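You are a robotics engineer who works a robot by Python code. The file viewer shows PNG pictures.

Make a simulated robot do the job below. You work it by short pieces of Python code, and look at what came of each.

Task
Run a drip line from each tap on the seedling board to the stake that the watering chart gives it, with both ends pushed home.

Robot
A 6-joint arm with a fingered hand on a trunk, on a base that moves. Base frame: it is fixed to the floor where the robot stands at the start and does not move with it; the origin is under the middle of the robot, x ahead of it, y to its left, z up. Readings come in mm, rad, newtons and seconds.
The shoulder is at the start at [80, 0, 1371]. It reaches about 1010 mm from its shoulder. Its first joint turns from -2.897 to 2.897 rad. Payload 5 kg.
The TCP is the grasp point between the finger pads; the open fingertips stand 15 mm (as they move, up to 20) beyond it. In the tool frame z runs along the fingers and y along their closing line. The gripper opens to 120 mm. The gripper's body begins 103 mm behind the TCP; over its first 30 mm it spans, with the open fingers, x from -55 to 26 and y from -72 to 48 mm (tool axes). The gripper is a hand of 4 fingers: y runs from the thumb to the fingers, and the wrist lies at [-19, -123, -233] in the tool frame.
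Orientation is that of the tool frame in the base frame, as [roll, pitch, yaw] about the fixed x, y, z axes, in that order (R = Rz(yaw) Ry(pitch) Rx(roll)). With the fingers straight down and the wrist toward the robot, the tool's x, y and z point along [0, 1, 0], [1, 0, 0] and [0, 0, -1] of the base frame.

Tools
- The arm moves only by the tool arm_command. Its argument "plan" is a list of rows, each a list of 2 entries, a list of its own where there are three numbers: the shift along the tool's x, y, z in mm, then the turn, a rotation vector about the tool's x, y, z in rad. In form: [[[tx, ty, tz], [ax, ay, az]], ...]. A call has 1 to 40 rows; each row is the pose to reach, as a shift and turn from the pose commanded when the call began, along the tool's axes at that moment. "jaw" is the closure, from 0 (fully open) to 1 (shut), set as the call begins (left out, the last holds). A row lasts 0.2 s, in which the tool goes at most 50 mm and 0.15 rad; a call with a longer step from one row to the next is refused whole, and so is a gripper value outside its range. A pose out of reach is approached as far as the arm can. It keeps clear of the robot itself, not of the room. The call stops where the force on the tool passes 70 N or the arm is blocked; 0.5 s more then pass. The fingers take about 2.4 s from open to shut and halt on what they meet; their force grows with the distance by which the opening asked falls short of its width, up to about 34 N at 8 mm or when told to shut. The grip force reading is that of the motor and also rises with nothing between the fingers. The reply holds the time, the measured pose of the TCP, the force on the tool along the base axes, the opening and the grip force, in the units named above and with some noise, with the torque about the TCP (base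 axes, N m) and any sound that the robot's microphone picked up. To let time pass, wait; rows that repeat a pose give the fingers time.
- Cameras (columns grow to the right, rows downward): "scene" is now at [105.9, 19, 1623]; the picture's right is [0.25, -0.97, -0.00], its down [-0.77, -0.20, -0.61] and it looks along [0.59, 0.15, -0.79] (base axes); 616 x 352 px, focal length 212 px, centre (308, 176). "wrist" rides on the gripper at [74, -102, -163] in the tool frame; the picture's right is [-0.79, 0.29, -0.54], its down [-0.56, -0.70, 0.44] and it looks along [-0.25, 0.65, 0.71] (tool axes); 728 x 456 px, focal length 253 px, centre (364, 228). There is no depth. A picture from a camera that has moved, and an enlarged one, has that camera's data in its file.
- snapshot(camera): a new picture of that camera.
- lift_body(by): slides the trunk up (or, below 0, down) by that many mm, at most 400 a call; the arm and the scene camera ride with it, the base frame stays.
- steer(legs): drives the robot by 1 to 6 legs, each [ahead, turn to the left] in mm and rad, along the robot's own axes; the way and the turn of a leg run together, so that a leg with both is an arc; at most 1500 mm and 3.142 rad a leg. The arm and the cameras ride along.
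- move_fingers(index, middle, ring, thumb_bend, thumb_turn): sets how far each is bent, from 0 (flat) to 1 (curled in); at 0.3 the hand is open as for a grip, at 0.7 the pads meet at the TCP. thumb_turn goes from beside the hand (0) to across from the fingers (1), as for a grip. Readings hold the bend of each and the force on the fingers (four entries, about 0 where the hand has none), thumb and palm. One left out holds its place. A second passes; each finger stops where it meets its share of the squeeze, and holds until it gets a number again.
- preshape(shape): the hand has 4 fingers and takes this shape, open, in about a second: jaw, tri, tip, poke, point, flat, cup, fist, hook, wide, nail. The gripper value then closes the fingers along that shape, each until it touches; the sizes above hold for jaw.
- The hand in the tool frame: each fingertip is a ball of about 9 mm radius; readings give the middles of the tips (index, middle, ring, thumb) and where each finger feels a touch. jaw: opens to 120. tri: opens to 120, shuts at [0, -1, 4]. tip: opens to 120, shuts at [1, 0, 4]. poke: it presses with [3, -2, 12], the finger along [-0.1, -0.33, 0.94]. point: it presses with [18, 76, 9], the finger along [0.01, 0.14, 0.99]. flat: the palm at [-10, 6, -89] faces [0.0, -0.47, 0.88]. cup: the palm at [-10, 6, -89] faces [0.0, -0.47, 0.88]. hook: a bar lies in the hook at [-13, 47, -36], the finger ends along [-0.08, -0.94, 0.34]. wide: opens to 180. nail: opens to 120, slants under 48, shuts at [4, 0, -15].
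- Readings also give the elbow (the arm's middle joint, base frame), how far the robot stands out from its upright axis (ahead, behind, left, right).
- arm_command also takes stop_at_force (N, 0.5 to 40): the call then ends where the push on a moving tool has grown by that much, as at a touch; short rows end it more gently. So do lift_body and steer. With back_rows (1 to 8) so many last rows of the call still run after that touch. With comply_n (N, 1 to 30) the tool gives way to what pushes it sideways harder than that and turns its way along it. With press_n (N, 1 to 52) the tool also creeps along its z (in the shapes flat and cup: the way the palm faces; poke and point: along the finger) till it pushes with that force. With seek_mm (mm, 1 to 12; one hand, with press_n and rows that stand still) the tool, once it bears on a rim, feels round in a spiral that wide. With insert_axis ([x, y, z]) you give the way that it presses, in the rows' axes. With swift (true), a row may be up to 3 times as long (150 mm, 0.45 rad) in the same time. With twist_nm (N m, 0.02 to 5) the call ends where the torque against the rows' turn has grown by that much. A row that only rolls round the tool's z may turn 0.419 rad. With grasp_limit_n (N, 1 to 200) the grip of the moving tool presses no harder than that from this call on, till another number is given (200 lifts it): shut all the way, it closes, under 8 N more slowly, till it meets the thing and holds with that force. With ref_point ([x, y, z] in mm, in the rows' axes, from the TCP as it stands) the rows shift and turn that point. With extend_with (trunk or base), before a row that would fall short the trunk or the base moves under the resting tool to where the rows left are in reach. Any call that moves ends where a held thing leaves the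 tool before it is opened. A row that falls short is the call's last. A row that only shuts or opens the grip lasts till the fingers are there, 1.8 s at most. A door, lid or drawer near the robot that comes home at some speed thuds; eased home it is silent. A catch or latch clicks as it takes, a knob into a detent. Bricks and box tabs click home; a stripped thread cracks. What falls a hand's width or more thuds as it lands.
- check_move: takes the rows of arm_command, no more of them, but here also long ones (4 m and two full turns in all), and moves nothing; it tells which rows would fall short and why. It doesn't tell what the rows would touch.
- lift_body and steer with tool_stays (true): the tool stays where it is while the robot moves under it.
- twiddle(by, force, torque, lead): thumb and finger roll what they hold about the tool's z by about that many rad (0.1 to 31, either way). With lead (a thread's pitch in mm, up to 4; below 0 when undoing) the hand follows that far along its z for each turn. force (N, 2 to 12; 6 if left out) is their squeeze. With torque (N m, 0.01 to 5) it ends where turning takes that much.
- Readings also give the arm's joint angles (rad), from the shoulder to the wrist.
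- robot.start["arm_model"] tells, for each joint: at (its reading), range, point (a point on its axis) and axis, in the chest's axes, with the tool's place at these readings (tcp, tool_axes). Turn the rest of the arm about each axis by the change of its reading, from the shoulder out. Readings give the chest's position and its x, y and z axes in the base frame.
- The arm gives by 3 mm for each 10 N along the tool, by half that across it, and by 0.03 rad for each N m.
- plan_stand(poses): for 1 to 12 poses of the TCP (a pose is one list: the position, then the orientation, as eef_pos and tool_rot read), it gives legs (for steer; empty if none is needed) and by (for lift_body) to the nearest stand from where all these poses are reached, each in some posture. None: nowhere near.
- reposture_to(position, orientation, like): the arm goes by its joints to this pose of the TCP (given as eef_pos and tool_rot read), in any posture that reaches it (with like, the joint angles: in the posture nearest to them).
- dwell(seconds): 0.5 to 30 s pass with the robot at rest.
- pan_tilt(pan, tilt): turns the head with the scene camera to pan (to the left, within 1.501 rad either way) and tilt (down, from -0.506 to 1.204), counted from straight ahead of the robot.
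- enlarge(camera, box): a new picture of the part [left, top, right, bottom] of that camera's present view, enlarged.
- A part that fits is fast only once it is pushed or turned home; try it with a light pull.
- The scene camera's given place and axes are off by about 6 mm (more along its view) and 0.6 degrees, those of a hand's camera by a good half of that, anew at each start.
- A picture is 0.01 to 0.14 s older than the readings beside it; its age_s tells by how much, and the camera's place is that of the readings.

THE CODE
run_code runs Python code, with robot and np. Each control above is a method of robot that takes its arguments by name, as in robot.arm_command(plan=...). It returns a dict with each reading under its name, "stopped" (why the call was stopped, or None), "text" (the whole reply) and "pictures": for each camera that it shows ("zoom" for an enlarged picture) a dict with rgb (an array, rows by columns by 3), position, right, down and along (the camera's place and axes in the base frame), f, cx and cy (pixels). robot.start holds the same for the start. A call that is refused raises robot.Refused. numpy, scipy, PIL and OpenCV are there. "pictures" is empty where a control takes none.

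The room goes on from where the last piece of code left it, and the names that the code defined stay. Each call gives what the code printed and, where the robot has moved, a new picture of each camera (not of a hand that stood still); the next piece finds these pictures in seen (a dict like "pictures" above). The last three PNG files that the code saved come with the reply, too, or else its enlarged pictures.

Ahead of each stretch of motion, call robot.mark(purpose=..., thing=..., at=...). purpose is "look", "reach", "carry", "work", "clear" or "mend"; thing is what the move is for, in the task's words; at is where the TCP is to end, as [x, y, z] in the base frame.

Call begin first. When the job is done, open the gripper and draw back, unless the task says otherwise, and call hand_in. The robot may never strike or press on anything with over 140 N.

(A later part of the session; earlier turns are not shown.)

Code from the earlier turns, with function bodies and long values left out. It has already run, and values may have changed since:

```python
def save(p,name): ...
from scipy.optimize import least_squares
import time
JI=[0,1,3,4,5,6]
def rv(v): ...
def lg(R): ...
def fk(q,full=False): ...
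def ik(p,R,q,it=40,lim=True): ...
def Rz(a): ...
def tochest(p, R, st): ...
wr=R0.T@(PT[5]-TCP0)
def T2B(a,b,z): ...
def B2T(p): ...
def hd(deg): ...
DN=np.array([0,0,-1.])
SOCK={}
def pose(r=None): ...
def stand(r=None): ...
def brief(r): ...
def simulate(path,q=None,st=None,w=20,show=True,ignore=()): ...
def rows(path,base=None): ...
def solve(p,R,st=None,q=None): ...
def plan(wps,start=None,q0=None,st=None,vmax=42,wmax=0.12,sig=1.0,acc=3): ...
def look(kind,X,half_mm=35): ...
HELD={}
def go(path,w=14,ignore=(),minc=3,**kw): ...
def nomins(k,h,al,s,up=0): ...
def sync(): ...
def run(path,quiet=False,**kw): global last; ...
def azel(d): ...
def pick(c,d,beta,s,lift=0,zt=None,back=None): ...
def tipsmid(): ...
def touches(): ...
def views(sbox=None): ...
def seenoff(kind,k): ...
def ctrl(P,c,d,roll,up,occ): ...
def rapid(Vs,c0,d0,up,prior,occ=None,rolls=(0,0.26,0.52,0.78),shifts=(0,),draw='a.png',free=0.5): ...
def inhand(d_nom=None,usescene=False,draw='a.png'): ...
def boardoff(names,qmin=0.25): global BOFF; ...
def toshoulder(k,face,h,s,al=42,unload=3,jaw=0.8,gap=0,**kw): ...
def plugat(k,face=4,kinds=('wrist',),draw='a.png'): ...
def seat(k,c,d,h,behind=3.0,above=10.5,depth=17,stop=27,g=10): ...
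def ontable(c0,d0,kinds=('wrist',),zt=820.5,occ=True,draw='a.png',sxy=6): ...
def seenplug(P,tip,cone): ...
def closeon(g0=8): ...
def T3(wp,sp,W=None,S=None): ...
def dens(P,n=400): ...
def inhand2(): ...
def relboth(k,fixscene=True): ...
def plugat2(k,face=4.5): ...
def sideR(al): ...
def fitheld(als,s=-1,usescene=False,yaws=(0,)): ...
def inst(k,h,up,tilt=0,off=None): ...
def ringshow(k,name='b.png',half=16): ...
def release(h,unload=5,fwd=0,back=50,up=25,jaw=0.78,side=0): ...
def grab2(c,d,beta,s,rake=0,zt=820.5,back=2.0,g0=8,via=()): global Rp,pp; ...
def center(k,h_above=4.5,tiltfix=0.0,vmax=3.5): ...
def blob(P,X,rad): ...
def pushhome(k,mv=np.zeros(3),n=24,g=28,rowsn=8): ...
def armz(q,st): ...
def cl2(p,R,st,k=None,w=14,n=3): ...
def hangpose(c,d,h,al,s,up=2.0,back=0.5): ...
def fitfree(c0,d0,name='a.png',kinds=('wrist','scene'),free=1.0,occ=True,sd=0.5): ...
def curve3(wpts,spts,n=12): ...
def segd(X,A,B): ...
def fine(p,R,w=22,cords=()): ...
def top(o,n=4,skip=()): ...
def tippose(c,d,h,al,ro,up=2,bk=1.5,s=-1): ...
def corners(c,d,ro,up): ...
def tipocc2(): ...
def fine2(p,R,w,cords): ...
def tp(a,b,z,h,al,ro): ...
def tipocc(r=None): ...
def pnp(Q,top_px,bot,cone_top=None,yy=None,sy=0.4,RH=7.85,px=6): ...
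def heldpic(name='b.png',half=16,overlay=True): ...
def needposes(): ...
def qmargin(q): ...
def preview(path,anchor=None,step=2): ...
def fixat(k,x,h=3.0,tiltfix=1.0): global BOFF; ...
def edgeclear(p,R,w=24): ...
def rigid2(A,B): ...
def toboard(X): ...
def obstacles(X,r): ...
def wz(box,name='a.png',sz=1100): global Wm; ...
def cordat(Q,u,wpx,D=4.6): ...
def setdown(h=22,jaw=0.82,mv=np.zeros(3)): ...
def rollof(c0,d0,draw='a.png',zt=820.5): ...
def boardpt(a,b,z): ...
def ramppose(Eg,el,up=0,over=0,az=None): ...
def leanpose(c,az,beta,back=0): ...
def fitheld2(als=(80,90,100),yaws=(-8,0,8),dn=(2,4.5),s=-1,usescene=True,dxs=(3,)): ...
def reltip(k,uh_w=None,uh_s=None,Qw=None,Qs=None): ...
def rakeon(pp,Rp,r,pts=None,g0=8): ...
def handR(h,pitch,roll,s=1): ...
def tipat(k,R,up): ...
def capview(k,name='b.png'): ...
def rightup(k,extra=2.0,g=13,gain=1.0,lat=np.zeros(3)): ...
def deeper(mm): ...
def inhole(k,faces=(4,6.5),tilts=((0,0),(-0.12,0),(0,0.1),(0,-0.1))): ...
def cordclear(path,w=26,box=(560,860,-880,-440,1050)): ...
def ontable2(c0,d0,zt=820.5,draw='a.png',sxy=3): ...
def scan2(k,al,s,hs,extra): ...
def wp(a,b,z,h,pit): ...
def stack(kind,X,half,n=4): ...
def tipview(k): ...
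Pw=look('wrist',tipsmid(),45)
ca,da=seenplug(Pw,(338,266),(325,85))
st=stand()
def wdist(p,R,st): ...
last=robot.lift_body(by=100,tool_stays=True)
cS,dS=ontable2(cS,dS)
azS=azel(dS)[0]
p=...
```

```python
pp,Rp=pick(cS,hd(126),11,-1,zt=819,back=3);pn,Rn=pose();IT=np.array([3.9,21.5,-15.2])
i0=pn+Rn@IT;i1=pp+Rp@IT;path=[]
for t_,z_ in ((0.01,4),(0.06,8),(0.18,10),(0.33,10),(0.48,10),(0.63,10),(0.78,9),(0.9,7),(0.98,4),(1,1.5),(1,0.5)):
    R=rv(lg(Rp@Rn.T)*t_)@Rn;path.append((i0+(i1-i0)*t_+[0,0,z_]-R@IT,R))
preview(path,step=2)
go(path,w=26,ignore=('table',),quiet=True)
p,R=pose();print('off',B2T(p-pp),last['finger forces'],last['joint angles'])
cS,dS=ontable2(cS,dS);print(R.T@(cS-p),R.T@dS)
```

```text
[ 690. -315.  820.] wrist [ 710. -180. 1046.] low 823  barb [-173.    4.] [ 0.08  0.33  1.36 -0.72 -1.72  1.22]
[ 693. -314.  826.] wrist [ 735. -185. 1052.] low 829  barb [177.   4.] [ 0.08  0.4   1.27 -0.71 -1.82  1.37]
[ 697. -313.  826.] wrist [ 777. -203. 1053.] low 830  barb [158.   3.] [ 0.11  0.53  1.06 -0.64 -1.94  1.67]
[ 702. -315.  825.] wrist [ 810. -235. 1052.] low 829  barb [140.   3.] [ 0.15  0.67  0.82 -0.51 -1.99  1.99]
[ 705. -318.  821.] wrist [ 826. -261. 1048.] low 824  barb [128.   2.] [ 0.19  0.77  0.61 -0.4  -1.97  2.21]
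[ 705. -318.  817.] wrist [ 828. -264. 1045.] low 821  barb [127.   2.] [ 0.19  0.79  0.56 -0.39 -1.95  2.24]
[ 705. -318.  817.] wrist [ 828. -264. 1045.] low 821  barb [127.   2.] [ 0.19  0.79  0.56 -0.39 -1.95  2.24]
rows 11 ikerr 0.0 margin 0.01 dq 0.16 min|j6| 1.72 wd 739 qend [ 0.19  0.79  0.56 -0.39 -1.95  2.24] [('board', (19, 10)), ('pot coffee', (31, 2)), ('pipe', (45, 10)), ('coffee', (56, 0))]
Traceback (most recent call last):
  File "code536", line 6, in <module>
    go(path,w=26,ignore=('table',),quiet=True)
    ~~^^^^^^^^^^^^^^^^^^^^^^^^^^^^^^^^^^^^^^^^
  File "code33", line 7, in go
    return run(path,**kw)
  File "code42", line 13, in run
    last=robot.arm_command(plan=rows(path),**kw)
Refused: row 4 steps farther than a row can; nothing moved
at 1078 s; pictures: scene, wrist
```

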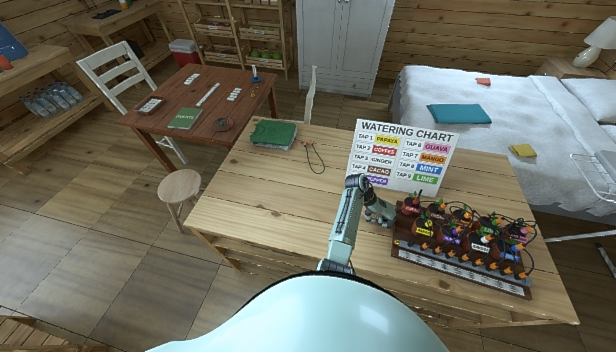

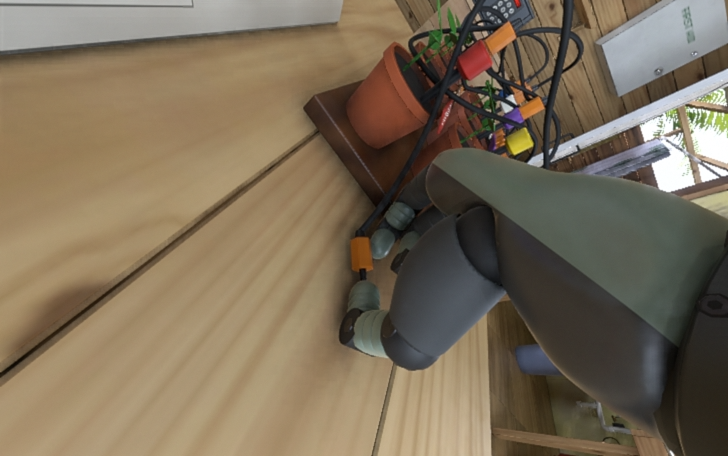

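```python
path=[]
for t_,z_ in ((0.01,4),(0.06,8),(0.16,10),(0.28,10),(0.41,10),(0.54,10),(0.67,9.5),(0.8,8.5),(0.91,6.5),(0.98,4),(1,1.5),(1,0.5)):
    R=rv(lg(Rp@Rn.T)*t_)@Rn;path.append((i0+(i1-i0)*t_+[0,0,z_]-R@IT,R))
go(path,w=26,ignore=('table',),quiet=True)
p,R=pose();print('off',B2T(p-pp),last['finger forces'],last['joint angles'])
cS,dS=ontable2(cS,dS);print(R.T@(cS-p),R.T@dS)
```

```text
rows 12 ikerr 0.0 margin 0.01 dq 0.14 min|j6| 1.72 wd 739 qend [ 0.19  0.79  0.56 -0.39 -1.95  2.24] [('board', (19, 11)), ('pot coffee', (31, 2)), ('pipe', (45, 11)), ('coffee', (56, 0))]
off [-1.43 -1.44  0.62] [0.4, 0.1, 0.1, 0.0, 0.1, 0.1] [0.197, 0.777, 0.0, 0.588, -0.386, -1.96, 2.236]
plug [ 708.63 -321.71  828.06] [114.9  -1.5] score 0.36 roll 20.623702427889405
[  2.51  -2.52 -11.72] [-0.96 -0.17  0.21]
at 1081 s; pictures: scene, wrist, a.png
```

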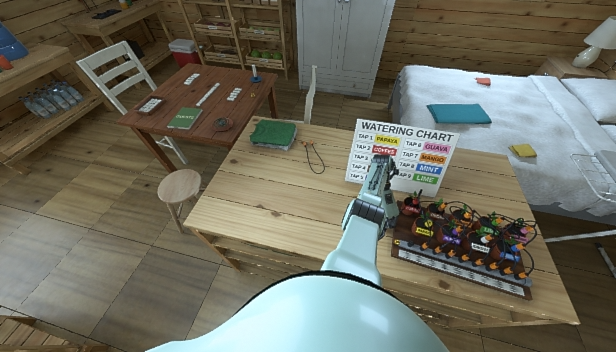

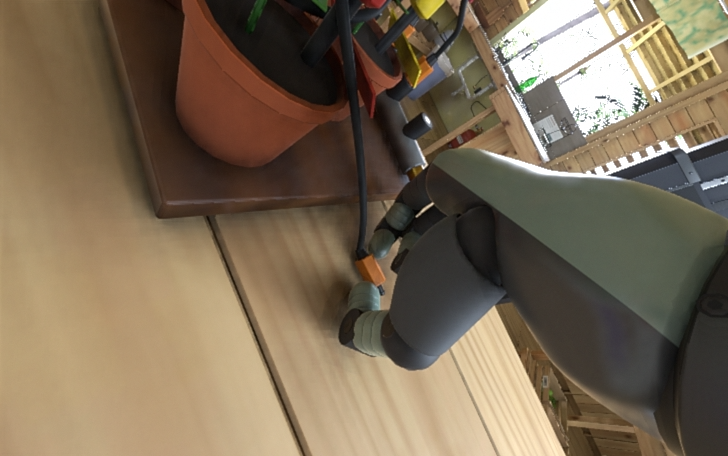

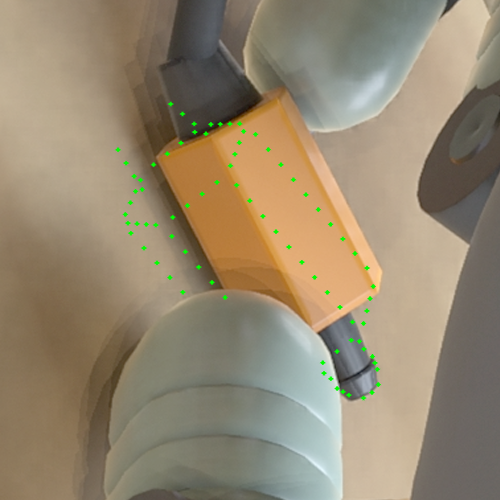

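```python
time.sleep(1.0)
Pw=look('wrist',tipsmid(),45);save(Pw,'w.png');print(last['text'])
```

```text
time_s: 1081.0
eef_pos: [770.7, -45.9, 816.2]
tool_rot: [3.107, 0.194, -0.611]
ft_force: [0.6, 0.0, 0.0]
torque: [0.02, 0.0, 0.0]
grip_width: 24.0
gripper_force: 0.1
shape: nail
bend: [0.72, 0.93, 0.95, 0.48, 1.0]
finger forces: [0.4, 0.1, 0.1, 0.0, 0.1, 0.1]
fingertips: [[4.8, 20.6, -14.9], [-11.3, -3.5, -55.8], [-33.1, -7.6, -64.9], [3.0, -22.4, -15.4]]
joint angles: [0.197, 0.777, 0.0, 0.588, -0.386, -1.96, 2.236]
elbow: [543.4, -5.4, 1151.6]
joints allow a turn about the tool's z of: [0.0, -4.014]
trunk travel left (down, up): [-697.0, 143.0]
robot x, y, heading: [157.5, -83.6, 0.358]
stands out: [764.0, 296.0, 338.0, 338.0]
chest position: [161.5, -82.9, 1415.0]
chest axes: [[0.937, 0.3493, 0.0], [-0.3493, 0.937, 0.0], [0.0, 0.0, 1.0]]
head pan, tilt: [0.248, 0.916]
at 1081 s; pictures: w.png
```

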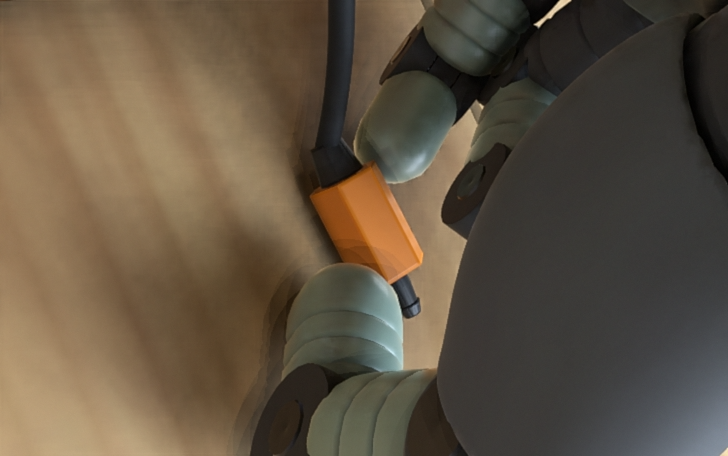

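```python
ca,da=seenplug(Pw,(412,311),(330,155));print(B2T(ca),azel(da));cS,dS=ontable2(ca,da);p,R=pose();print(R.T@(cS-p),R.T@dS,azel(-R[:,0]),B2T(tipsmid()))
```

```text
[ 702.91 -321.91  827.5 ] (np.float64(95.9), np.float64(0.0))
plug [ 704.26 -323.71  828.6 ] [93.9  1.5] score 0.78 roll 0.058287570759678775
[  1.64   2.24 -11.91] [-0.85 -0.51  0.12] (np.float64(124.0), np.float64(11.1)) [ 708.54 -324.23  831.22]
at 1081 s; pictures: a.png
```

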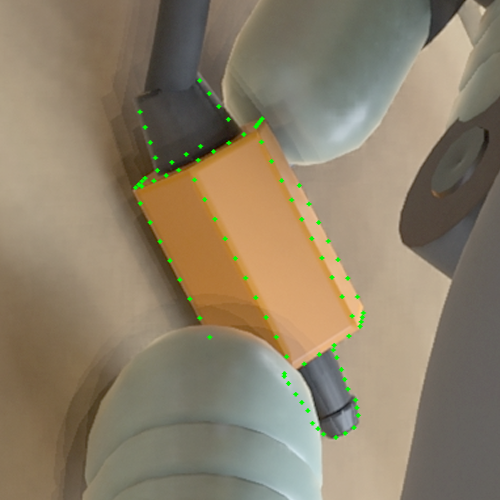

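```python
p0,Rq=pose();e=(Rq@np.array([-1.2,2.2,0]))*[1,1,0]
run([(p0+e,Rq)]*4,press_n=3,insert_axis=(Rq.T@DN).tolist(),quiet=True);p,R=pose()
print('down',B2T(tipsmid()),last['finger forces'],[l for l in last['text'].split('\n') if l.startswith(('touch','mean'))])
cS,dS=ontable2(cS,dS);print(R.T@(cS-p),R.T@dS)
```

```text
down [ 706.46 -323.85  830.27] [2.5, 0.1, 0.0, 0.1, 1.0, 0.1] ['mean force: [-0.24, 0.63, 2.11]', 'touch: [[8.6, 15.6, -6.8], -, -, [10.0, -15.1, -6.9]]']
plug [ 704.91 -323.83  829.2 ] [91.4  1.1] score 0.87 roll 59.9905109098339
[  3.08   0.92 -14.59] [-0.83 -0.55  0.12]
at 1082 s; pictures: scene, wrist, a.png
```

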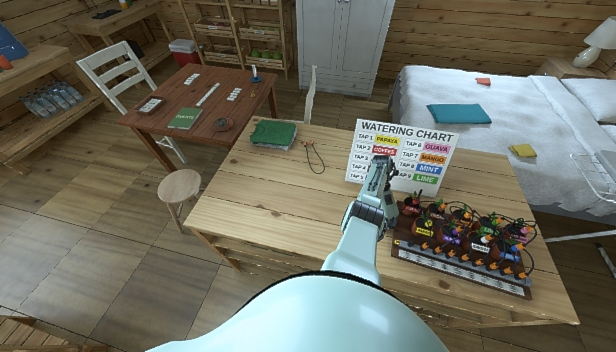

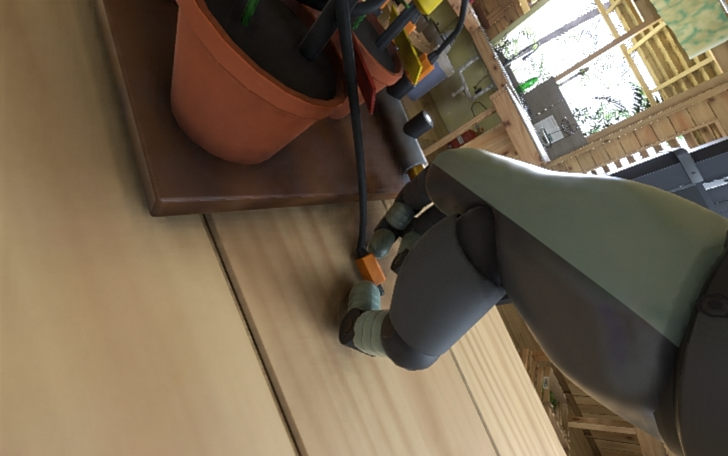

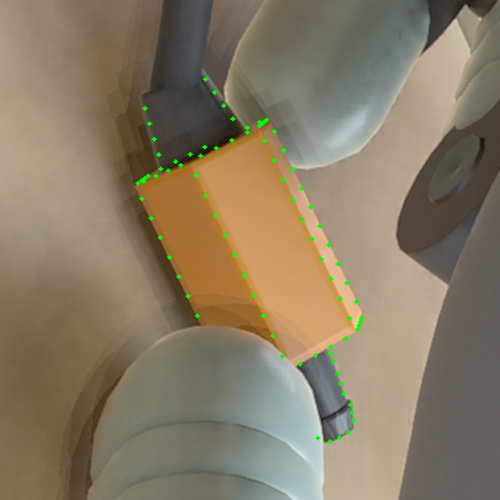

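```python
ok=closeon(9);touches()
fitheld2(als=(82,90),yaws=(-24,-12,0),dn=(0,2.5),s=-1,usescene=False,dxs=(0,3))
```

```text
gap 31.6 [4.6, 0.0, 0.1, 0.0, 4.2, 0.0] ['touch: [[6.9, 6.7, -13.2], -, -, [2.8, -9.2, -12.7]]']
   touch offsets [ 1.9 -7.5  3.2] [-0.3  8.1  5.6]
[0.77, 0.77, 0.77, 0.77, 0.77] held c [  1.44  -1.51 -14.65] rel. tips [-2.61  0.04  2.7 ] alpha -79.6 yaw -8.3 roll 56 score 0.77 off [0. 0.] tip [-18.02  -4.41 -11.07]
at 1084 s; pictures: scene, wrist, a.png
```

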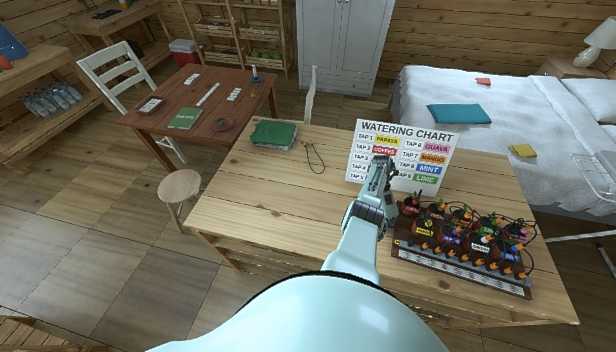

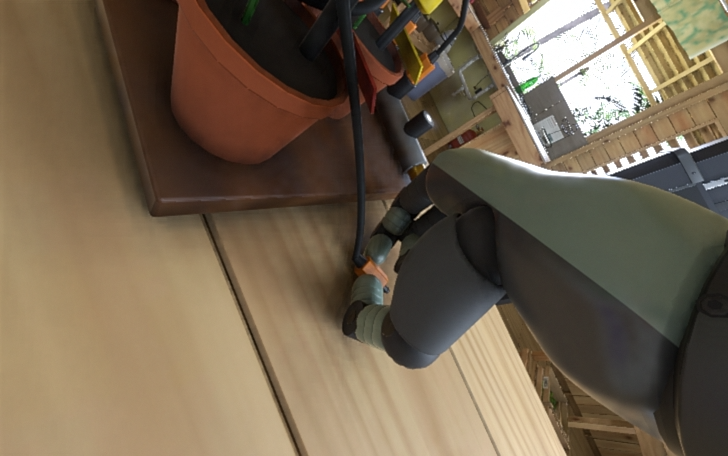

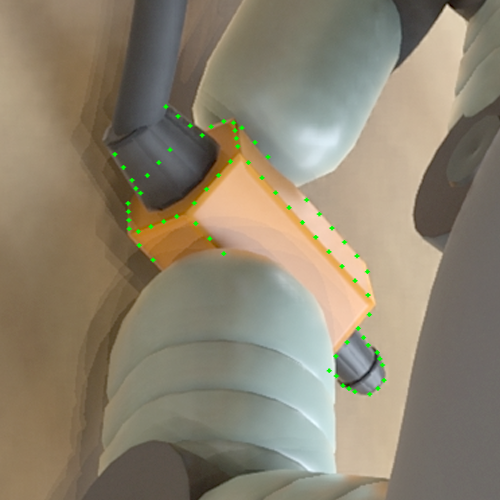

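```python
pn,Rn=pose()
R1=handR(-45,18,0,s=-1);p1=T2B(748,-400,1090)
print(solve(p1,R1)[JI])
wps=[(pn+T2B(0,0,40),None),(T2B(715,-335,980),None),(p1,R1,'j')]
path=plan(wps,vmax=26,wmax=0.12,sig=0.8);simulate(path,w=10);preview(path,step=2,anchor=SOCK['t2']+[0,0,32]);print(robot.check_move(plan=rows(path))['text'][:200])
```

```text
[ 0.02  0.28  1.73 -1.28 -1.54  2.49]
rows 24 ikerr 67.8 margin 0.00 dq 0.14 min|j6| 1.54 wd 748 qend [ 0.02  0.28  1.73 -1.28 -1.54  2.49] [('table', (6, 0)), ('board', (24, 0)), ('pot coffee', (42, 0)), ('pipe', (44, 0))]
[ 702. -319.  822.] wrist [ 831. -260. 1045.] low 825 chord 193 barb [117.   0.] [ 0.18  0.81  0.53 -0.41 -1.96  2.23]
[ 703. -321.  862.] wrist [ 852. -226. 1058.] low 860 chord 185 barb [123.  -1.] [ 0.13  0.9   0.38 -0.56 -2.    2.2 ]
[ 708. -326.  913.] wrist [ 854. -185. 1081.] low 905 chord 186 barb [132.  -4.] [ 0.06  0.82  0.61 -0.81 -2.01  2.  ]
[ 714. -334.  963.] wrist [ 841. -152. 1106.] low 950 chord 200 barb [142.  -7.] [ 0.01  0.73  0.86 -1.09 -2.01  1.73]
[ 724. -353. 1010.] wrist [ 823. -141. 1132.] low 993 chord 218 barb [151. -10.] [-0.    0.66  1.06 -1.29 -2.01  1.51]
[ 737. -378. 1052.] wrist [ 805. -146. 1158.] low 1033 chord 241 barb [159. -12.] [ 0.01  0.62  1.22 -1.41 -1.97  1.36]
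[ 747. -397. 1085.] wrist [ 780. -154. 1183.] low 1065 chord 264 barb [165. -20.] [ 0.02  0.56  1.39 -1.43 -1.84  1.35]
[ 747. -398. 1087.] wrist [ 756. -154. 1187.] low 1070 chord 266 barb [164. -34.] [ 0.02  0.5   1.5  -1.38 -1.81  1.54]
[ 747. -399. 1088.] wrist [ 731. -153. 1184.] low 1074 chord 265 barb [161. -47.] [ 0.02  0.44  1.6  -1.34 -1.76  1.76]
[ 748. -399. 1088.] wrist [ 708. -153. 1175.] low 1079 chord 263 barb [154. -61.] [ 0.02  0.38  1.67 -1.3  -1.7   1.99]
[ 748. -400. 1089.] wrist [ 689. -152. 1161.] low 1070 chord 260 barb [136. -73.] [ 0.02  0.33  1.71 -1.28 -1.62  2.24]
[ 748. -400. 1090.] wrist [ 676. -152. 1147.] low 1061 chord 257 barb [ 98. -79.] [ 0.02  0.29  1.73 -1.28 -1.56  2.45]
[ 748. -400. 1090.] wrist [ 674. -152. 1144.] low 1059 chord 257 barb [ 87. -79.] [ 0.02  0.28  1.73 -1.28 -1.54  2.49]
would fall short: row 4, 5, 6, 7, 8, 9, 10, 11, 12, 13, 14, 15, 16, 17, 18, 19, 20, 21, 22, 23, 24 (row 4: joint 5 at its end (1 is at the shoulder); short by 10.0 mm and 0.035 rad; another posture of
at 1084 s; pictures: scene, wrist
```

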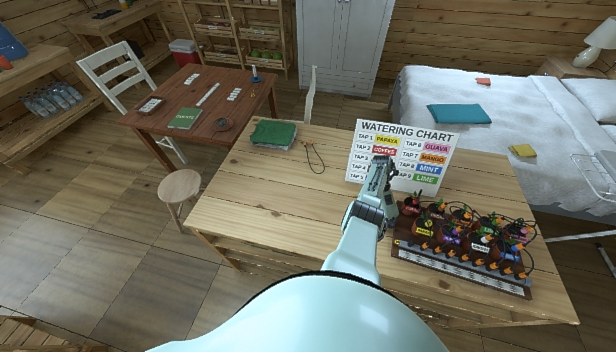

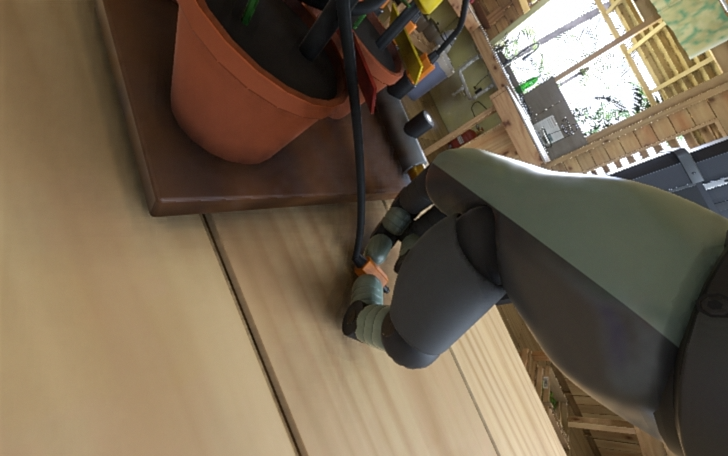

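```python
def bl(t,ro): return rv(lg(R1@Rn.T)*t)@Rn@rv(np.array([np.radians(ro),0,0]))
for ro in (-6,6):
    wps=[(pn+T2B(0,0,30),bl(0.06,ro*0.7)),(T2B(708,-325,920),bl(0.3,ro*1.5)),(T2B(722,-345,1020),bl(0.62,ro)),(p1,R1)]
    path=plan(wps,vmax=26,wmax=0.11,sig=0.8);simulate(path,w=10);print(robot.check_move(plan=rows(path))['text'][:100])
    preview(path,step=3,anchor=SOCK['t2']+[0,0,32])
```

```text
rows 16 ikerr 62.7 margin 0.00 dq 0.16 min|j6| 1.54 wd 732 qend [ 0.02  0.28  1.73 -1.28 -1.54  2.49] [('table', (8, 0)), ('board', (26, 0)), ('pipe', (43, 0)), ('pot coffee', (45, 0))]
would fall short: row 2, 3, 4, 5, 6, 7, 8, 9, 10, 11, 12, 13, 14, 15, 16 (row 2: joint 5 at its end 
[ 702. -319.  824.] wrist [ 824. -258. 1050.] low 827 chord 192 barb [117.  -1.] [ 0.18  0.75  0.65 -0.42 -1.99  2.23]
[ 706. -323.  889.] wrist [ 805. -200. 1101.] low 893 chord 179 barb [119. -17.] [ 0.09  0.61  1.07 -0.67 -2.01  2.21]
[ 713. -333.  959.] wrist [ 766. -156. 1148.] low 961 chord 191 barb [120. -35.] [ 0.02  0.51  1.39 -0.92 -2.01  2.19]
[ 724. -349. 1022.] wrist [ 724. -133. 1174.] low 1018 chord 220 barb [118. -52.] [-0.01  0.42  1.61 -1.09 -1.99  2.23]
[ 738. -379. 1064.] wrist [ 690. -139. 1161.] low 1043 chord 241 barb [110. -69.] [-0.    0.33  1.71 -1.2  -1.74  2.36]
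[ 748. -400. 1090.] wrist [ 674. -152. 1144.] low 1059 chord 257 barb [ 87. -79.] [ 0.02  0.28  1.73 -1.28 -1.54  2.49]
[ 748. -400. 1090.] wrist [ 674. -152. 1144.] low 1059 chord 257 barb [ 87. -79.] [ 0.02  0.28  1.73 -1.28 -1.54  2.49]
rows 16 ikerr 44.2 margin 0.00 dq 0.23 min|j6| 1.54 wd 725 qend [ 0.02  0.28  1.73 -1.28 -1.54  2.49] [('table', (8, 0)), ('board', (24, 0)), ('pipe', (41, 0)), ('pot coffee', (46, 0))]
would fall short: row 2, 3, 4, 5, 6, 7, 8, 9, 10, 11, 12, 13, 14, 15, 16 (row 2: joint 5 at its end 
[ 702. -319.  824.] wrist [ 817. -263. 1055.] low 828 chord 191 barb [116.  -1.] [ 0.19  0.72  0.74 -0.4  -2.01  2.21]
[ 705. -322.  887.] wrist [ 759. -232. 1129.] low 891 chord 175 barb [117. -14.] [ 0.16  0.5   1.34 -0.51 -2.01  2.15]
[ 713. -332.  955.] wrist [ 710. -188. 1176.] low 957 chord 185 barb [116. -32.] [ 0.09  0.39  1.65 -0.71 -2.01  2.14]
[ 723. -348. 1020.] wrist [ 681. -152. 1192.] low 1012 chord 216 barb [115. -50.] [ 0.02  0.34  1.79 -0.94 -1.91  2.18]
[ 738. -379. 1063.] wrist [ 672. -145. 1168.] low 1041 chord 239 barb [107. -68.] [ 0.01  0.29  1.78 -1.14 -1.69  2.33]
[ 748. -400. 1090.] wrist [ 674. -152. 1144.] low 1059 chord 257 barb [ 87. -79.] [ 0.02  0.28  1.73 -1.28 -1.54  2.49]
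[ 748. -400. 1090.] wrist [ 674. -152. 1144.] low 1059 chord 257 barb [ 87. -79.] [ 0.02  0.28  1.73 -1.28 -1.54  2.49]
at 1084 s; pictures: scene, wrist
```

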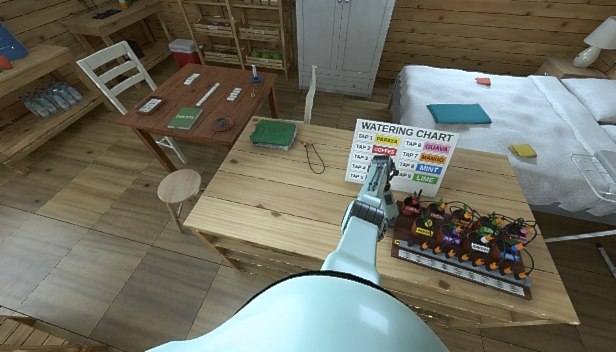

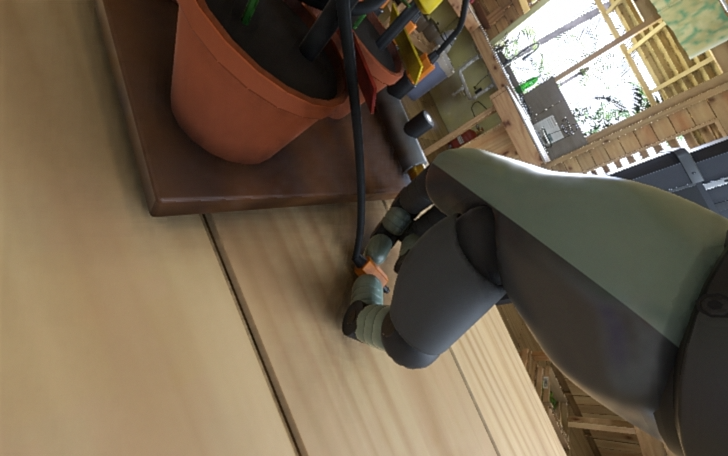

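```python
q0=np.array(last['joint angles']);qa=ik(*tochest(pn,Rn,stand()),q0)[0];qb=solve(p1,R1);Rs=Rz(stand()[2])
def armfor(p,q):
    pc=tochest(p,np.eye(3),stand())[0]
    def f(x):
        qq=q.copy();qq[[0,1,3]]=x;return fk(qq)[0]-pc
    r=least_squares(f,q[[0,1,3]]);qq=q.copy();qq[[0,1,3]]=r.x;return qq,np.linalg.norm(r.fun)
P_=[pn+T2B(0,0,15),pn+T2B(0,-1,45),T2B(706,-324,920),T2B(714,-335,985),T2B(728,-362,1045)]
W_=[(-0.39,-1.955,2.23),(-0.42,-1.945,2.22),(-0.53,-1.92,2.2),(-0.74,-1.86,2.22),(-1.03,-1.72,2.32)]
q=qa.copy();wps=[]
for p,w_ in zip(P_,W_):
    q=q.copy();q[4:]=w_;q,e=armfor(p,q);R=Rs@fk(q)[1];wps.append((p,R));print(B2T(p).round(),round(e,1),q[JI],'z',np.round(azel(R[:,2])),'barb',np.round(azel(R@HELD['d'])),'roll',round(np.degrees(np.arcsin(R[2,1]))))
wps.append((p1,R1))
path=plan(wps,vmax=26,wmax=0.11,sig=0.6);simulate(path,w=10);print(robot.check_move(plan=rows(path))['text'][:100])
preview(path,step=2,anchor=SOCK['t2']+[0,0,32])
```

```text
[ 702. -319.  830.] 0.0 [ 0.19  0.86  0.44 -0.39 -1.96  2.23] z [143. -76.] barb [116.   3.] roll 5
[ 702. -320.  860.] 0.0 [ 0.18  0.99  0.22 -0.42 -1.95  2.22] z [154. -72.] barb [118.   4.] roll 9
[ 706. -324.  920.] 0.0 [ 0.14  1.17 -0.06 -0.53 -1.92  2.2 ] z [174. -67.] barb [124.   4.] roll 16
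[ 714. -335.  985.] 0.0 [ 0.07  1.33 -0.34 -0.74 -1.86  2.22] z [-156.  -61.] barb [135.  -1.] roll 26
[ 728. -362. 1045.] 0.0 [ 0.01  1.48 -0.66 -1.03 -1.72  2.32] z [-126.  -52.] barb [152.  -7.] roll 37
rows 25 ikerr 98.9 margin 0.00 dq 0.15 min|j6| 1.54 wd 749 qend [ 0.02  0.28  1.73 -1.28 -1.54  2.49] [('table', (7, 0)), ('board', (24, 0)), ('pot coffee', (41, 0)), ('pipe', (44, 0))]
would fall short: row 6, 7, 8, 9, 10, 11, 12, 13, 14, 15, 16, 17, 18, 19, 20, 21, 22, 23, 24, 25 (ro
[ 702. -319.  824.] wrist [ 831. -266. 1048.] low 827 chord 192 barb [116.   1.] [ 0.19  0.81  0.53 -0.39 -1.97  2.23]
[ 703. -321.  866.] wrist [ 856. -259. 1072.] low 867 chord 181 barb [119.   4.] [ 0.18  0.94  0.35 -0.45 -2.01  2.18]
[ 706. -324.  917.] wrist [ 869. -236. 1105.] low 913 chord 181 barb [124.   4.] [ 0.14  0.93  0.48 -0.61 -2.01  2.03]
[ 712. -332.  967.] wrist [ 870. -199. 1132.] low 958 chord 195 barb [132.   0.] [ 0.08  0.87  0.68 -0.88 -2.01  1.81]
[ 720. -346. 1009.] wrist [ 856. -168. 1149.] low 995 chord 215 barb [142.  -4.] [ 0.03  0.79  0.88 -1.16 -2.01  1.57]
[ 728. -362. 1043.] wrist [ 830. -148. 1160.] low 1025 chord 235 barb [151.  -9.] [ 0.01  0.69  1.1  -1.35 -2.01  1.41]
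[ 731. -369. 1053.] wrist [ 802. -145. 1175.] low 1037 chord 241 barb [152. -21.] [ 0.01  0.61  1.28 -1.35 -2.01  1.51]
[ 734. -374. 1060.] wrist [ 774. -144. 1183.] low 1047 chord 246 barb [152. -33.] [ 0.    0.55  1.42 -1.32 -1.97  1.65]
[ 737. -380. 1066.] wrist [ 747. -144. 1185.] low 1056 chord 249 barb [150. -44.] [ 0.01  0.48  1.54 -1.3  -1.9   1.8 ]
[ 740. -386. 1073.] wrist [ 722. -145. 1180.] low 1066 chord 252 barb [146. -56.] [ 0.01  0.42  1.63 -1.28 -1.81  1.98]
[ 743. -391. 1080.] wrist [ 699. -147. 1169.] low 1066 chord 255 barb [137. -67.] [ 0.01  0.36  1.69 -1.27 -1.71  2.17]
[ 746. -397. 1087.] wrist [ 681. -150. 1153.] low 1061 chord 256 barb [113. -76.] [ 0.02  0.3   1.72 -1.27 -1.6   2.38]
[ 748. -400. 1090.] wrist [ 674. -152. 1144.] low 1059 chord 257 barb [ 87. -79.] [ 0.02  0.28  1.73 -1.28 -1.54  2.49]
[ 748. -400. 1090.] wrist [ 674. -152. 1144.] low 1059 chord 257 barb [ 87. -79.] [ 0.02  0.28  1.73 -1.28 -1.54  2.49]
at 1084 s; pictures: scene, wrist
```

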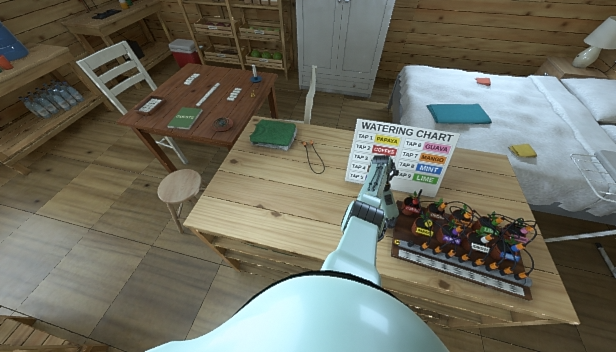

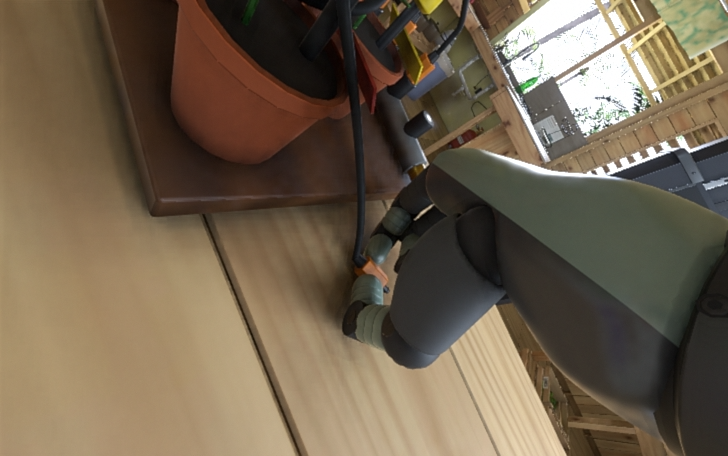

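```python
o_=np.array([stand()[0],stand()[1],stand()[3]])
def jpose(q): p,R=fk(q)[:2];return Rs@p+o_,Rs@R
print(B2T(jpose(qa)[0]),B2T(pn))
for t in np.linspace(0,1,9):
    q=qa+(qb-qa)*t;p,R=jpose(q);print(round(t,2),B2T(p).round(),q[JI],'z',np.round(azel(R[:,2])),'barb',np.round(azel(R@HELD['d'])),'roll',round(np.degrees(np.arcsin(R[2,1]))))
# distance of the TCP from the shoulder against the elbow for a few wrist settings
for j5 in (-0.39,-0.7,-1.0):
    print(j5,[round(np.linalg.norm(fk(np.array([0,0.5,0,j4,j5,-1.98,2.23]))[0]-[80,0,0])) for j4 in (0.3,0.56,0.8,1.0,1.2,1.4,1.6,1.8,2.0)])
```

```text
[ 701.89 -319.05  815.08] [ 701.92 -319.06  815.06]
0.0 [ 702. -319.  815.] [ 0.2   0.78  0.58 -0.39 -1.95  2.24] z [135. -79.] barb [116.   0.] roll 2
0.12 [ 724. -342.  821.] [ 0.17  0.71  0.73 -0.5  -1.9   2.27] z [-158.  -88.] barb [118. -10.] roll 2
0.25 [ 745. -362.  837.] [ 0.15  0.65  0.87 -0.61 -1.85  2.3 ] z [-59. -80.] barb [120. -21.] roll 1
0.38 [ 761. -378.  862.] [ 0.13  0.59  1.01 -0.72 -1.8   2.33] z [-53. -69.] barb [120. -31.] roll 1
0.5 [ 773. -391.  895.] [ 0.11  0.53  1.16 -0.83 -1.75  2.36] z [-50. -59.] barb [120. -41.] roll 1
0.62 [ 778. -399.  936.] [ 0.09  0.47  1.3  -0.95 -1.7   2.39] z [-48. -48.] barb [119. -51.] roll 0
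0.75 [ 777. -404.  983.] [ 0.07  0.4   1.44 -1.06 -1.65  2.42] z [-47. -38.] barb [116. -61.] roll 0
0.88 [ 767. -404. 1035.] [ 0.05  0.34  1.59 -1.17 -1.6   2.46] z [-46. -28.] barb [108. -71.] roll 0
1.0 [ 748. -400. 1090.] [ 0.02  0.28  1.73 -1.28 -1.54  2.49] z [-45. -18.] barb [ 87. -79.] roll 0
-0.39 [771, 795, 805, 805, 797, 781, 757, 726, 688]
-0.7 [766, 785, 792, 789, 779, 761, 736, 704, 665]
-1.0 [757, 770, 771, 765, 751, 730, 703, 670, 631]
at 1084 s; pictures: none, as the robot has not moved
```

```python
wps=[]
for t,d1_,d2_ in ((0.02,-0.004,-0.02),(0.08,-0.02,-0.055),(0.18,-0.05,-0.10),(0.3,-0.075,-0.135),(0.45,-0.085,-0.15),(0.6,-0.075,-0.14),(0.75,-0.05,-0.10),(0.88,-0.025,-0.055)):
    q=qa+(qb-qa)*t;q[0]+=d1_;q[1]+=d2_;wps.append(jpose(q))
wps.append((p1,R1))
path=plan(wps,vmax=26,wmax=0.11,sig=0.6);simulate(path,w=10);print(robot.check_move(plan=rows(path))['text'][:100])
preview(path,step=2,anchor=SOCK['t2']+[0,0,32])
```

```text
rows 20 ikerr 0.0 margin 0.06 dq 0.09 min|j6| 1.54 wd 736 qend [ 0.02  0.28  1.73 -1.28 -1.54  2.49] [('table', (-41, 3)), ('board', (6, 1)), ('pot coffee', (27, 10)), ('pipe', (28, 3))]
every row is in reach
fingertips at the last pose, as now bent (base frame): [[822.0, -114.0, 1099.0
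[ 698. -319.  808.] wrist [ 819. -259. 1035.] low 812 chord 197 barb [117.  -1.] [ 0.19  0.75  0.61 -0.41 -1.95  2.24]
[ 685. -317.  779.] wrist [ 787. -217. 1001.] low 784 chord 207 barb [122.  -9.] [ 0.13  0.61  0.77 -0.52 -1.9   2.27]
[ 688. -322.  777.] wrist [ 755. -179.  989.] low 781 chord 207 barb [127. -20.] [ 0.07  0.49  0.95 -0.66 -1.83  2.31]
[ 703. -335.  802.] wrist [ 731. -159.  997.] low 805 chord 193 barb [130. -32.] [ 0.03  0.4   1.12 -0.8  -1.77  2.35]
[ 720. -351.  846.] wrist [ 715. -151. 1018.] low 847 chord 178 barb [130. -43.] [ 0.02  0.34  1.27 -0.91 -1.72  2.38]
[ 734. -364.  893.] wrist [ 705. -149. 1043.] low 890 chord 174 barb [129. -52.] [ 0.02  0.31  1.38 -1.   -1.68  2.4 ]
[ 744. -376.  941.] wrist [ 697. -149. 1068.] low 930 chord 182 barb [126. -60.] [ 0.02  0.3   1.48 -1.08 -1.64  2.43]
[ 749. -386.  990.] wrist [ 689. -150. 1093.] low 972 chord 200 barb [120. -67.] [ 0.02  0.28  1.57 -1.15 -1.61  2.45]
[ 750. -393. 1040.] wrist [ 681. -151. 1118.] low 1015 chord 225 barb [109. -74.] [ 0.02  0.28  1.65 -1.22 -1.58  2.47]
[ 748. -399. 1082.] wrist [ 675. -152. 1139.] low 1051 chord 251 barb [ 92. -78.] [ 0.02  0.28  1.72 -1.27 -1.55  2.48]
[ 748. -400. 1090.] wrist [ 674. -152. 1144.] low 1059 chord 257 barb [ 87. -79.] [ 0.02  0.28  1.73 -1.28 -1.54  2.49]
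at 1084 s; pictures: scene, wrist
```

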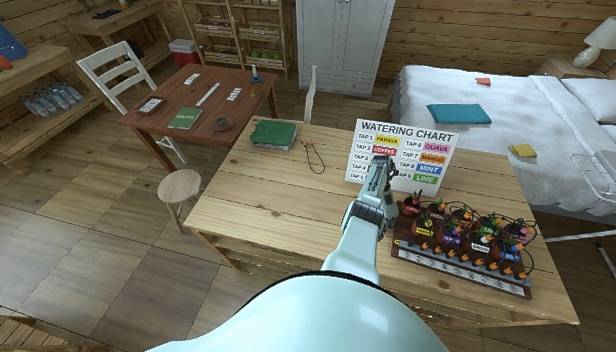

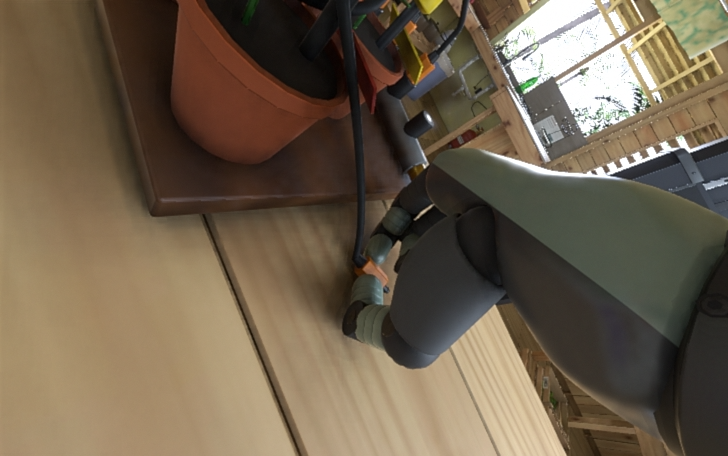

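```python
wps=[]
for t,d1_,d2_ in ((0.01,-0.002,0.015),(0.05,-0.015,0.035),(0.13,-0.045,0.055),(0.25,-0.08,0.06),(0.4,-0.10,0.055),(0.55,-0.10,0.045),(0.72,-0.075,0.03),(0.87,-0.04,0.015)):
    q=qa+(qb-qa)*t;q[0]+=d1_;q[1]+=d2_;wps.append(jpose(q))
wps.append((p1,R1))
path=plan(wps,vmax=26,wmax=0.11,sig=0.6);simulate(path,w=10);print(robot.check_move(plan=rows(path))['text'][:100])
preview(path,step=2,anchor=SOCK['t2']+[0,0,32])
```

```text
rows 18 ikerr 0.0 margin 0.05 dq 0.09 min|j6| 1.54 wd 737 qend [ 0.02  0.28  1.73 -1.28 -1.54  2.49] [('table', (4, 0)), ('board', (21, 0)), ('pot coffee', (26, 3)), ('pipe', (47, 0))]
every row is in reach
fingertips at the last pose, as now bent (base frame): [[822.0, -114.0, 1099.0
[ 709. -320.  820.] wrist [ 827. -263. 1049.] low 824 chord 197 barb [116.  -1.] [ 0.19  0.78  0.6  -0.4  -1.95  2.24]
[ 744. -324.  841.] wrist [ 838. -242. 1074.] low 847 chord 212 barb [119.  -8.] [ 0.16  0.78  0.68 -0.46 -1.93  2.25]
[ 783. -322.  865.] wrist [ 837. -202. 1094.] low 870 chord 238 barb [122. -19.] [ 0.09  0.73  0.83 -0.57 -1.88  2.28]
[ 807. -323.  890.] wrist [ 821. -169. 1104.] low 894 chord 256 barb [124. -30.] [ 0.04  0.66  0.99 -0.69 -1.82  2.32]
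[ 818. -332.  924.] wrist [ 797. -148. 1112.] low 926 chord 262 barb [124. -42.] [ 0.01  0.58  1.16 -0.83 -1.76  2.36]
[ 814. -349.  966.] wrist [ 765. -140. 1121.] low 958 chord 259 barb [122. -54.] [-0.    0.49  1.33 -0.96 -1.7   2.39]
[ 799. -368. 1010.] wrist [ 733. -141. 1128.] low 992 chord 254 barb [116. -64.] [-0.    0.41  1.48 -1.08 -1.64  2.43]
[ 776. -385. 1051.] wrist [ 703. -145. 1136.] low 1026 chord 252 barb [106. -72.] [ 0.01  0.34  1.61 -1.19 -1.59  2.46]
[ 753. -397. 1084.] wrist [ 679. -151. 1142.] low 1053 chord 255 barb [ 92. -78.] [ 0.02  0.29  1.71 -1.27 -1.55  2.48]
[ 748. -400. 1090.] wrist [ 674. -152. 1144.] low 1059 chord 257 barb [ 87. -79.] [ 0.02  0.28  1.73 -1.28 -1.54  2.49]
at 1084 s; pictures: scene, wrist
```

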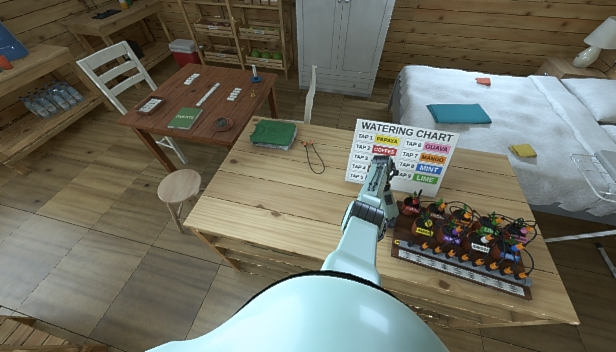

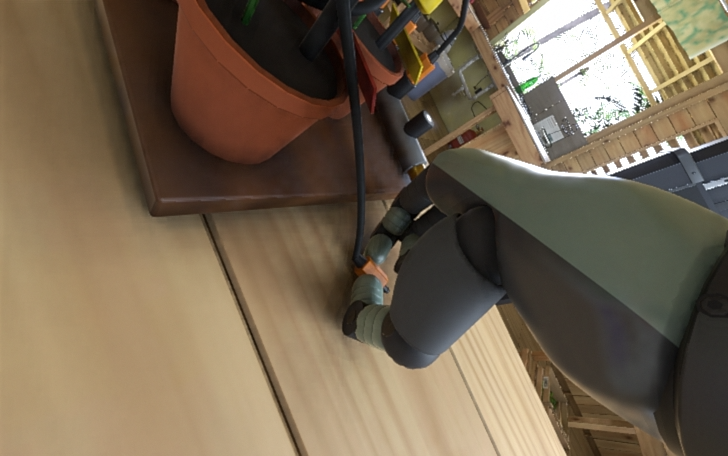

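```python
P_=[(704,-319.5,822),(708,-320,835),(712,-321,860),(715,-323,900),(718,-328,950),(725,-345,1010),(738,-375,1062)]
T_=[0.05,0.14,0.27,0.42,0.57,0.74,0.9]
q=qa.copy();wps=[]
for pT,t in zip(P_,T_):
    pc=tochest(T2B(*pT),np.eye(3),stand())[0];qr=qa+(qb-qa)*t
    def f(x):
        qq=q.copy();qq[JI]=x;return np.r_[(fk(qq)[0]-pc)/2,(qq[3]-qr[3])/0.12,(qq[4]-qr[4])/0.2,(qq[5]-qr[5])/0.3,(qq[6]-qr[6])/0.15]
    r=least_squares(f,np.clip(q[JI],[-2,-1,0.1,-2,-1.97,-3],[2,2,2.5,2,0,3]),bounds=([-2.1,-1.1,0.09,-2.1,-1.975,-3.1],[2.1,2.1,2.6,2.1,0.1,3.1]));q=q.copy();q[JI]=r.x;p,R=jpose(q);wps.append((p,R))
    print(B2T(p).round(),q[JI],'z',np.round(azel(R[:,2])),'barb',np.round(azel(R@HELD['d'])),'roll',round(np.degrees(np.arcsin(R[2,1]))))
wps.append((p1,R1))
path=plan(wps,vmax=26,wmax=0.11,sig=0.5);simulate(path,w=10);print(robot.check_move(plan=rows(path))['text'][:100])
preview(path,step=2,anchor=SOCK['t2']+[0,0,32])
```

```text
[ 704. -320.  822.] [ 0.17  0.76  0.63 -0.45 -1.97  2.24] z [155. -81.] barb [118.  -3.] roll 4
[ 708. -320.  835.] [ 0.06  0.69  0.72 -0.7  -1.97  2.25] z [-125.  -76.] barb [127. -15.] roll 14
[ 712. -321.  860.] [-0.02  0.56  0.93 -0.9  -1.97  2.3 ] z [-91. -65.] barb [133. -30.] roll 18
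[ 715. -323.  900.] [-0.06  0.47  1.14 -1.04 -1.97  2.35] z [-76. -55.] barb [134. -42.] roll 17
[ 718. -328.  950.] [-0.08  0.42  1.31 -1.14 -1.97  2.39] z [-68. -46.] barb [130. -53.] roll 13
[ 725. -345. 1010.] [-0.05  0.42  1.48 -1.18 -1.97  2.43] z [-62. -40.] barb [114. -60.] roll 5
[ 738. -375. 1062.] [-0.03  0.33  1.65 -1.27 -1.73  2.47] z [-51. -25.] barb [103. -74.] roll 1
rows 19 ikerr 0.0 margin 0.02 dq 0.11 min|j6| 1.54 wd 736 qend [ 0.02  0.28  1.73 -1.28 -1.54  2.49] [('table', (2, 0)), ('board', (22, 0)), ('pipe', (43, 0)), ('pot coffee', (43, 0))]
every row is in reach
fingertips at the last pose, as now bent (base frame): [[822.0, -114.0, 1099.0
[ 703. -319.  818.] wrist [ 825. -257. 1044.] low 822 chord 195 barb [117.  -1.] [ 0.18  0.77  0.61 -0.42 -1.96  2.24]
[ 706. -320.  828.] wrist [ 822. -214. 1040.] low 831 chord 195 barb [122.  -9.] [ 0.12  0.72  0.68 -0.57 -1.98  2.25]
[ 709. -320.  840.] wrist [ 809. -168. 1031.] low 839 chord 196 barb [128. -18.] [ 0.04  0.65  0.79 -0.74 -1.98  2.26]
[ 712. -321.  861.] wrist [ 786. -132. 1030.] low 857 chord 194 barb [132. -29.] [-0.02  0.56  0.95 -0.9  -1.98  2.3 ]
[ 715. -323.  899.] wrist [ 762. -109. 1046.] low 894 chord 193 barb [134. -41.] [-0.06  0.48  1.13 -1.03 -1.98  2.35]
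[ 718. -328.  947.] wrist [ 745. -100. 1077.] low 943 chord 199 barb [130. -52.] [-0.07  0.43  1.31 -1.13 -1.98  2.39]
[ 723. -341.  994.] wrist [ 738. -108. 1119.] low 987 chord 211 barb [119. -59.] [-0.06  0.42  1.44 -1.17 -1.97  2.42]
[ 732. -360. 1036.] wrist [ 716. -118. 1139.] low 1019 chord 228 barb [110. -67.] [-0.05  0.37  1.57 -1.23 -1.86  2.44]
[ 742. -384. 1072.] wrist [ 687. -136. 1143.] low 1045 chord 246 barb [ 99. -76.] [-0.01  0.31  1.68 -1.28 -1.66  2.47]
[ 748. -400. 1090.] wrist [ 674. -152. 1144.] low 1059 chord 257 barb [ 87. -79.] [ 0.02  0.28  1.73 -1.28 -1.54  2.49]
[ 748. -400. 1090.] wrist [ 674. -152. 1144.] low 1059 chord 257 barb [ 87. -79.] [ 0.02  0.28  1.73 -1.28 -1.54  2.49]
at 1084 s; pictures: scene, wrist
```

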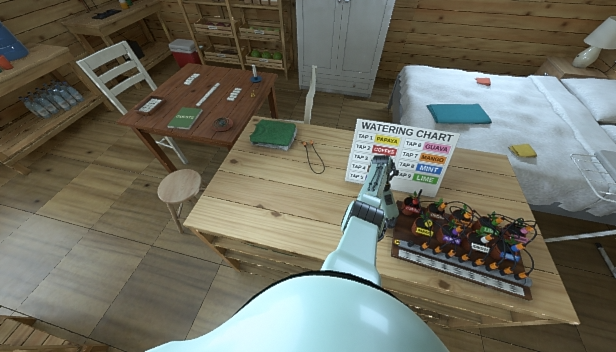

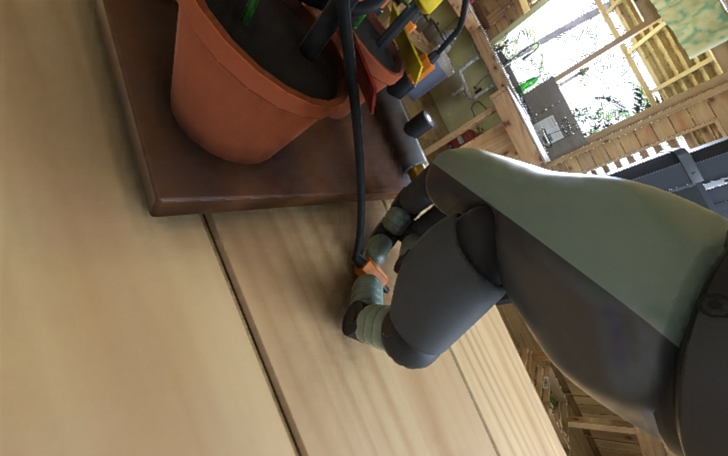

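```python
robot.mark(purpose='carry',thing='drip line end to coffee stake',at=(SOCK['coffee']+[0,0,25]).round().tolist())
go(path,w=10,minc=0,jaw=1.0,grasp_limit_n=15);touches()
W0,Sm=views([350,130,480,260])
fitheld2(als=(78,88),yaws=(-8,0),dn=(0,2.5),s=-1,usescene=True,dxs=(2.5,))
```

```text
rows 19 ikerr 0.0 margin 0.02 dq 0.11 min|j6| 1.54 wd 736 qend [ 0.02  0.28  1.73 -1.28 -1.54  2.49] [('table', (2, 0)), ('board', (22, 0)), ('pipe', (43, 0)), ('pot coffee', (43, 0))]
t 1087.9 T [ 748.05 -400.7  1090.9 ] F [0.8, 0.6, -0.7] Tq [0.03, 0.02, 0.01] w 6.4 gf 7.2 ff [7.7, 0.0, 0.0, 0.1, 7.7, 0.0] tips [5.4, 12.0, -14.3] [2.8, -15.0, -15.9] q [0.024, 0.278, 0.0, 1.731, -1.281, -1.55, 2.485] stop: None
   > touch: [[2.6, 5.4, -8.6], -, -, [2.7, -8.3, -10.2]]
   > joints allow a turn about the tool's z of: [0.873, -1.92]
   miss [ 0.05 -0.7   0.9 ] [-0.08  0.25 -0.43]
   touch offsets [-2.8 -6.6  5.7] [-0.1  6.7  5.7]
[0.41, 0.42, 0.43, 0.46, 0.58] held c [  1.73  -0.86 -11.56] rel. tips [-2.37  0.64  3.54] alpha -97.4 yaw -3.3 roll 51 score 0.57 off [0.12 0.79] tip [-18.07  -2.01 -14.14]
at 1088 s; pictures: scene, wrist, w.png, s.png, a.png
```

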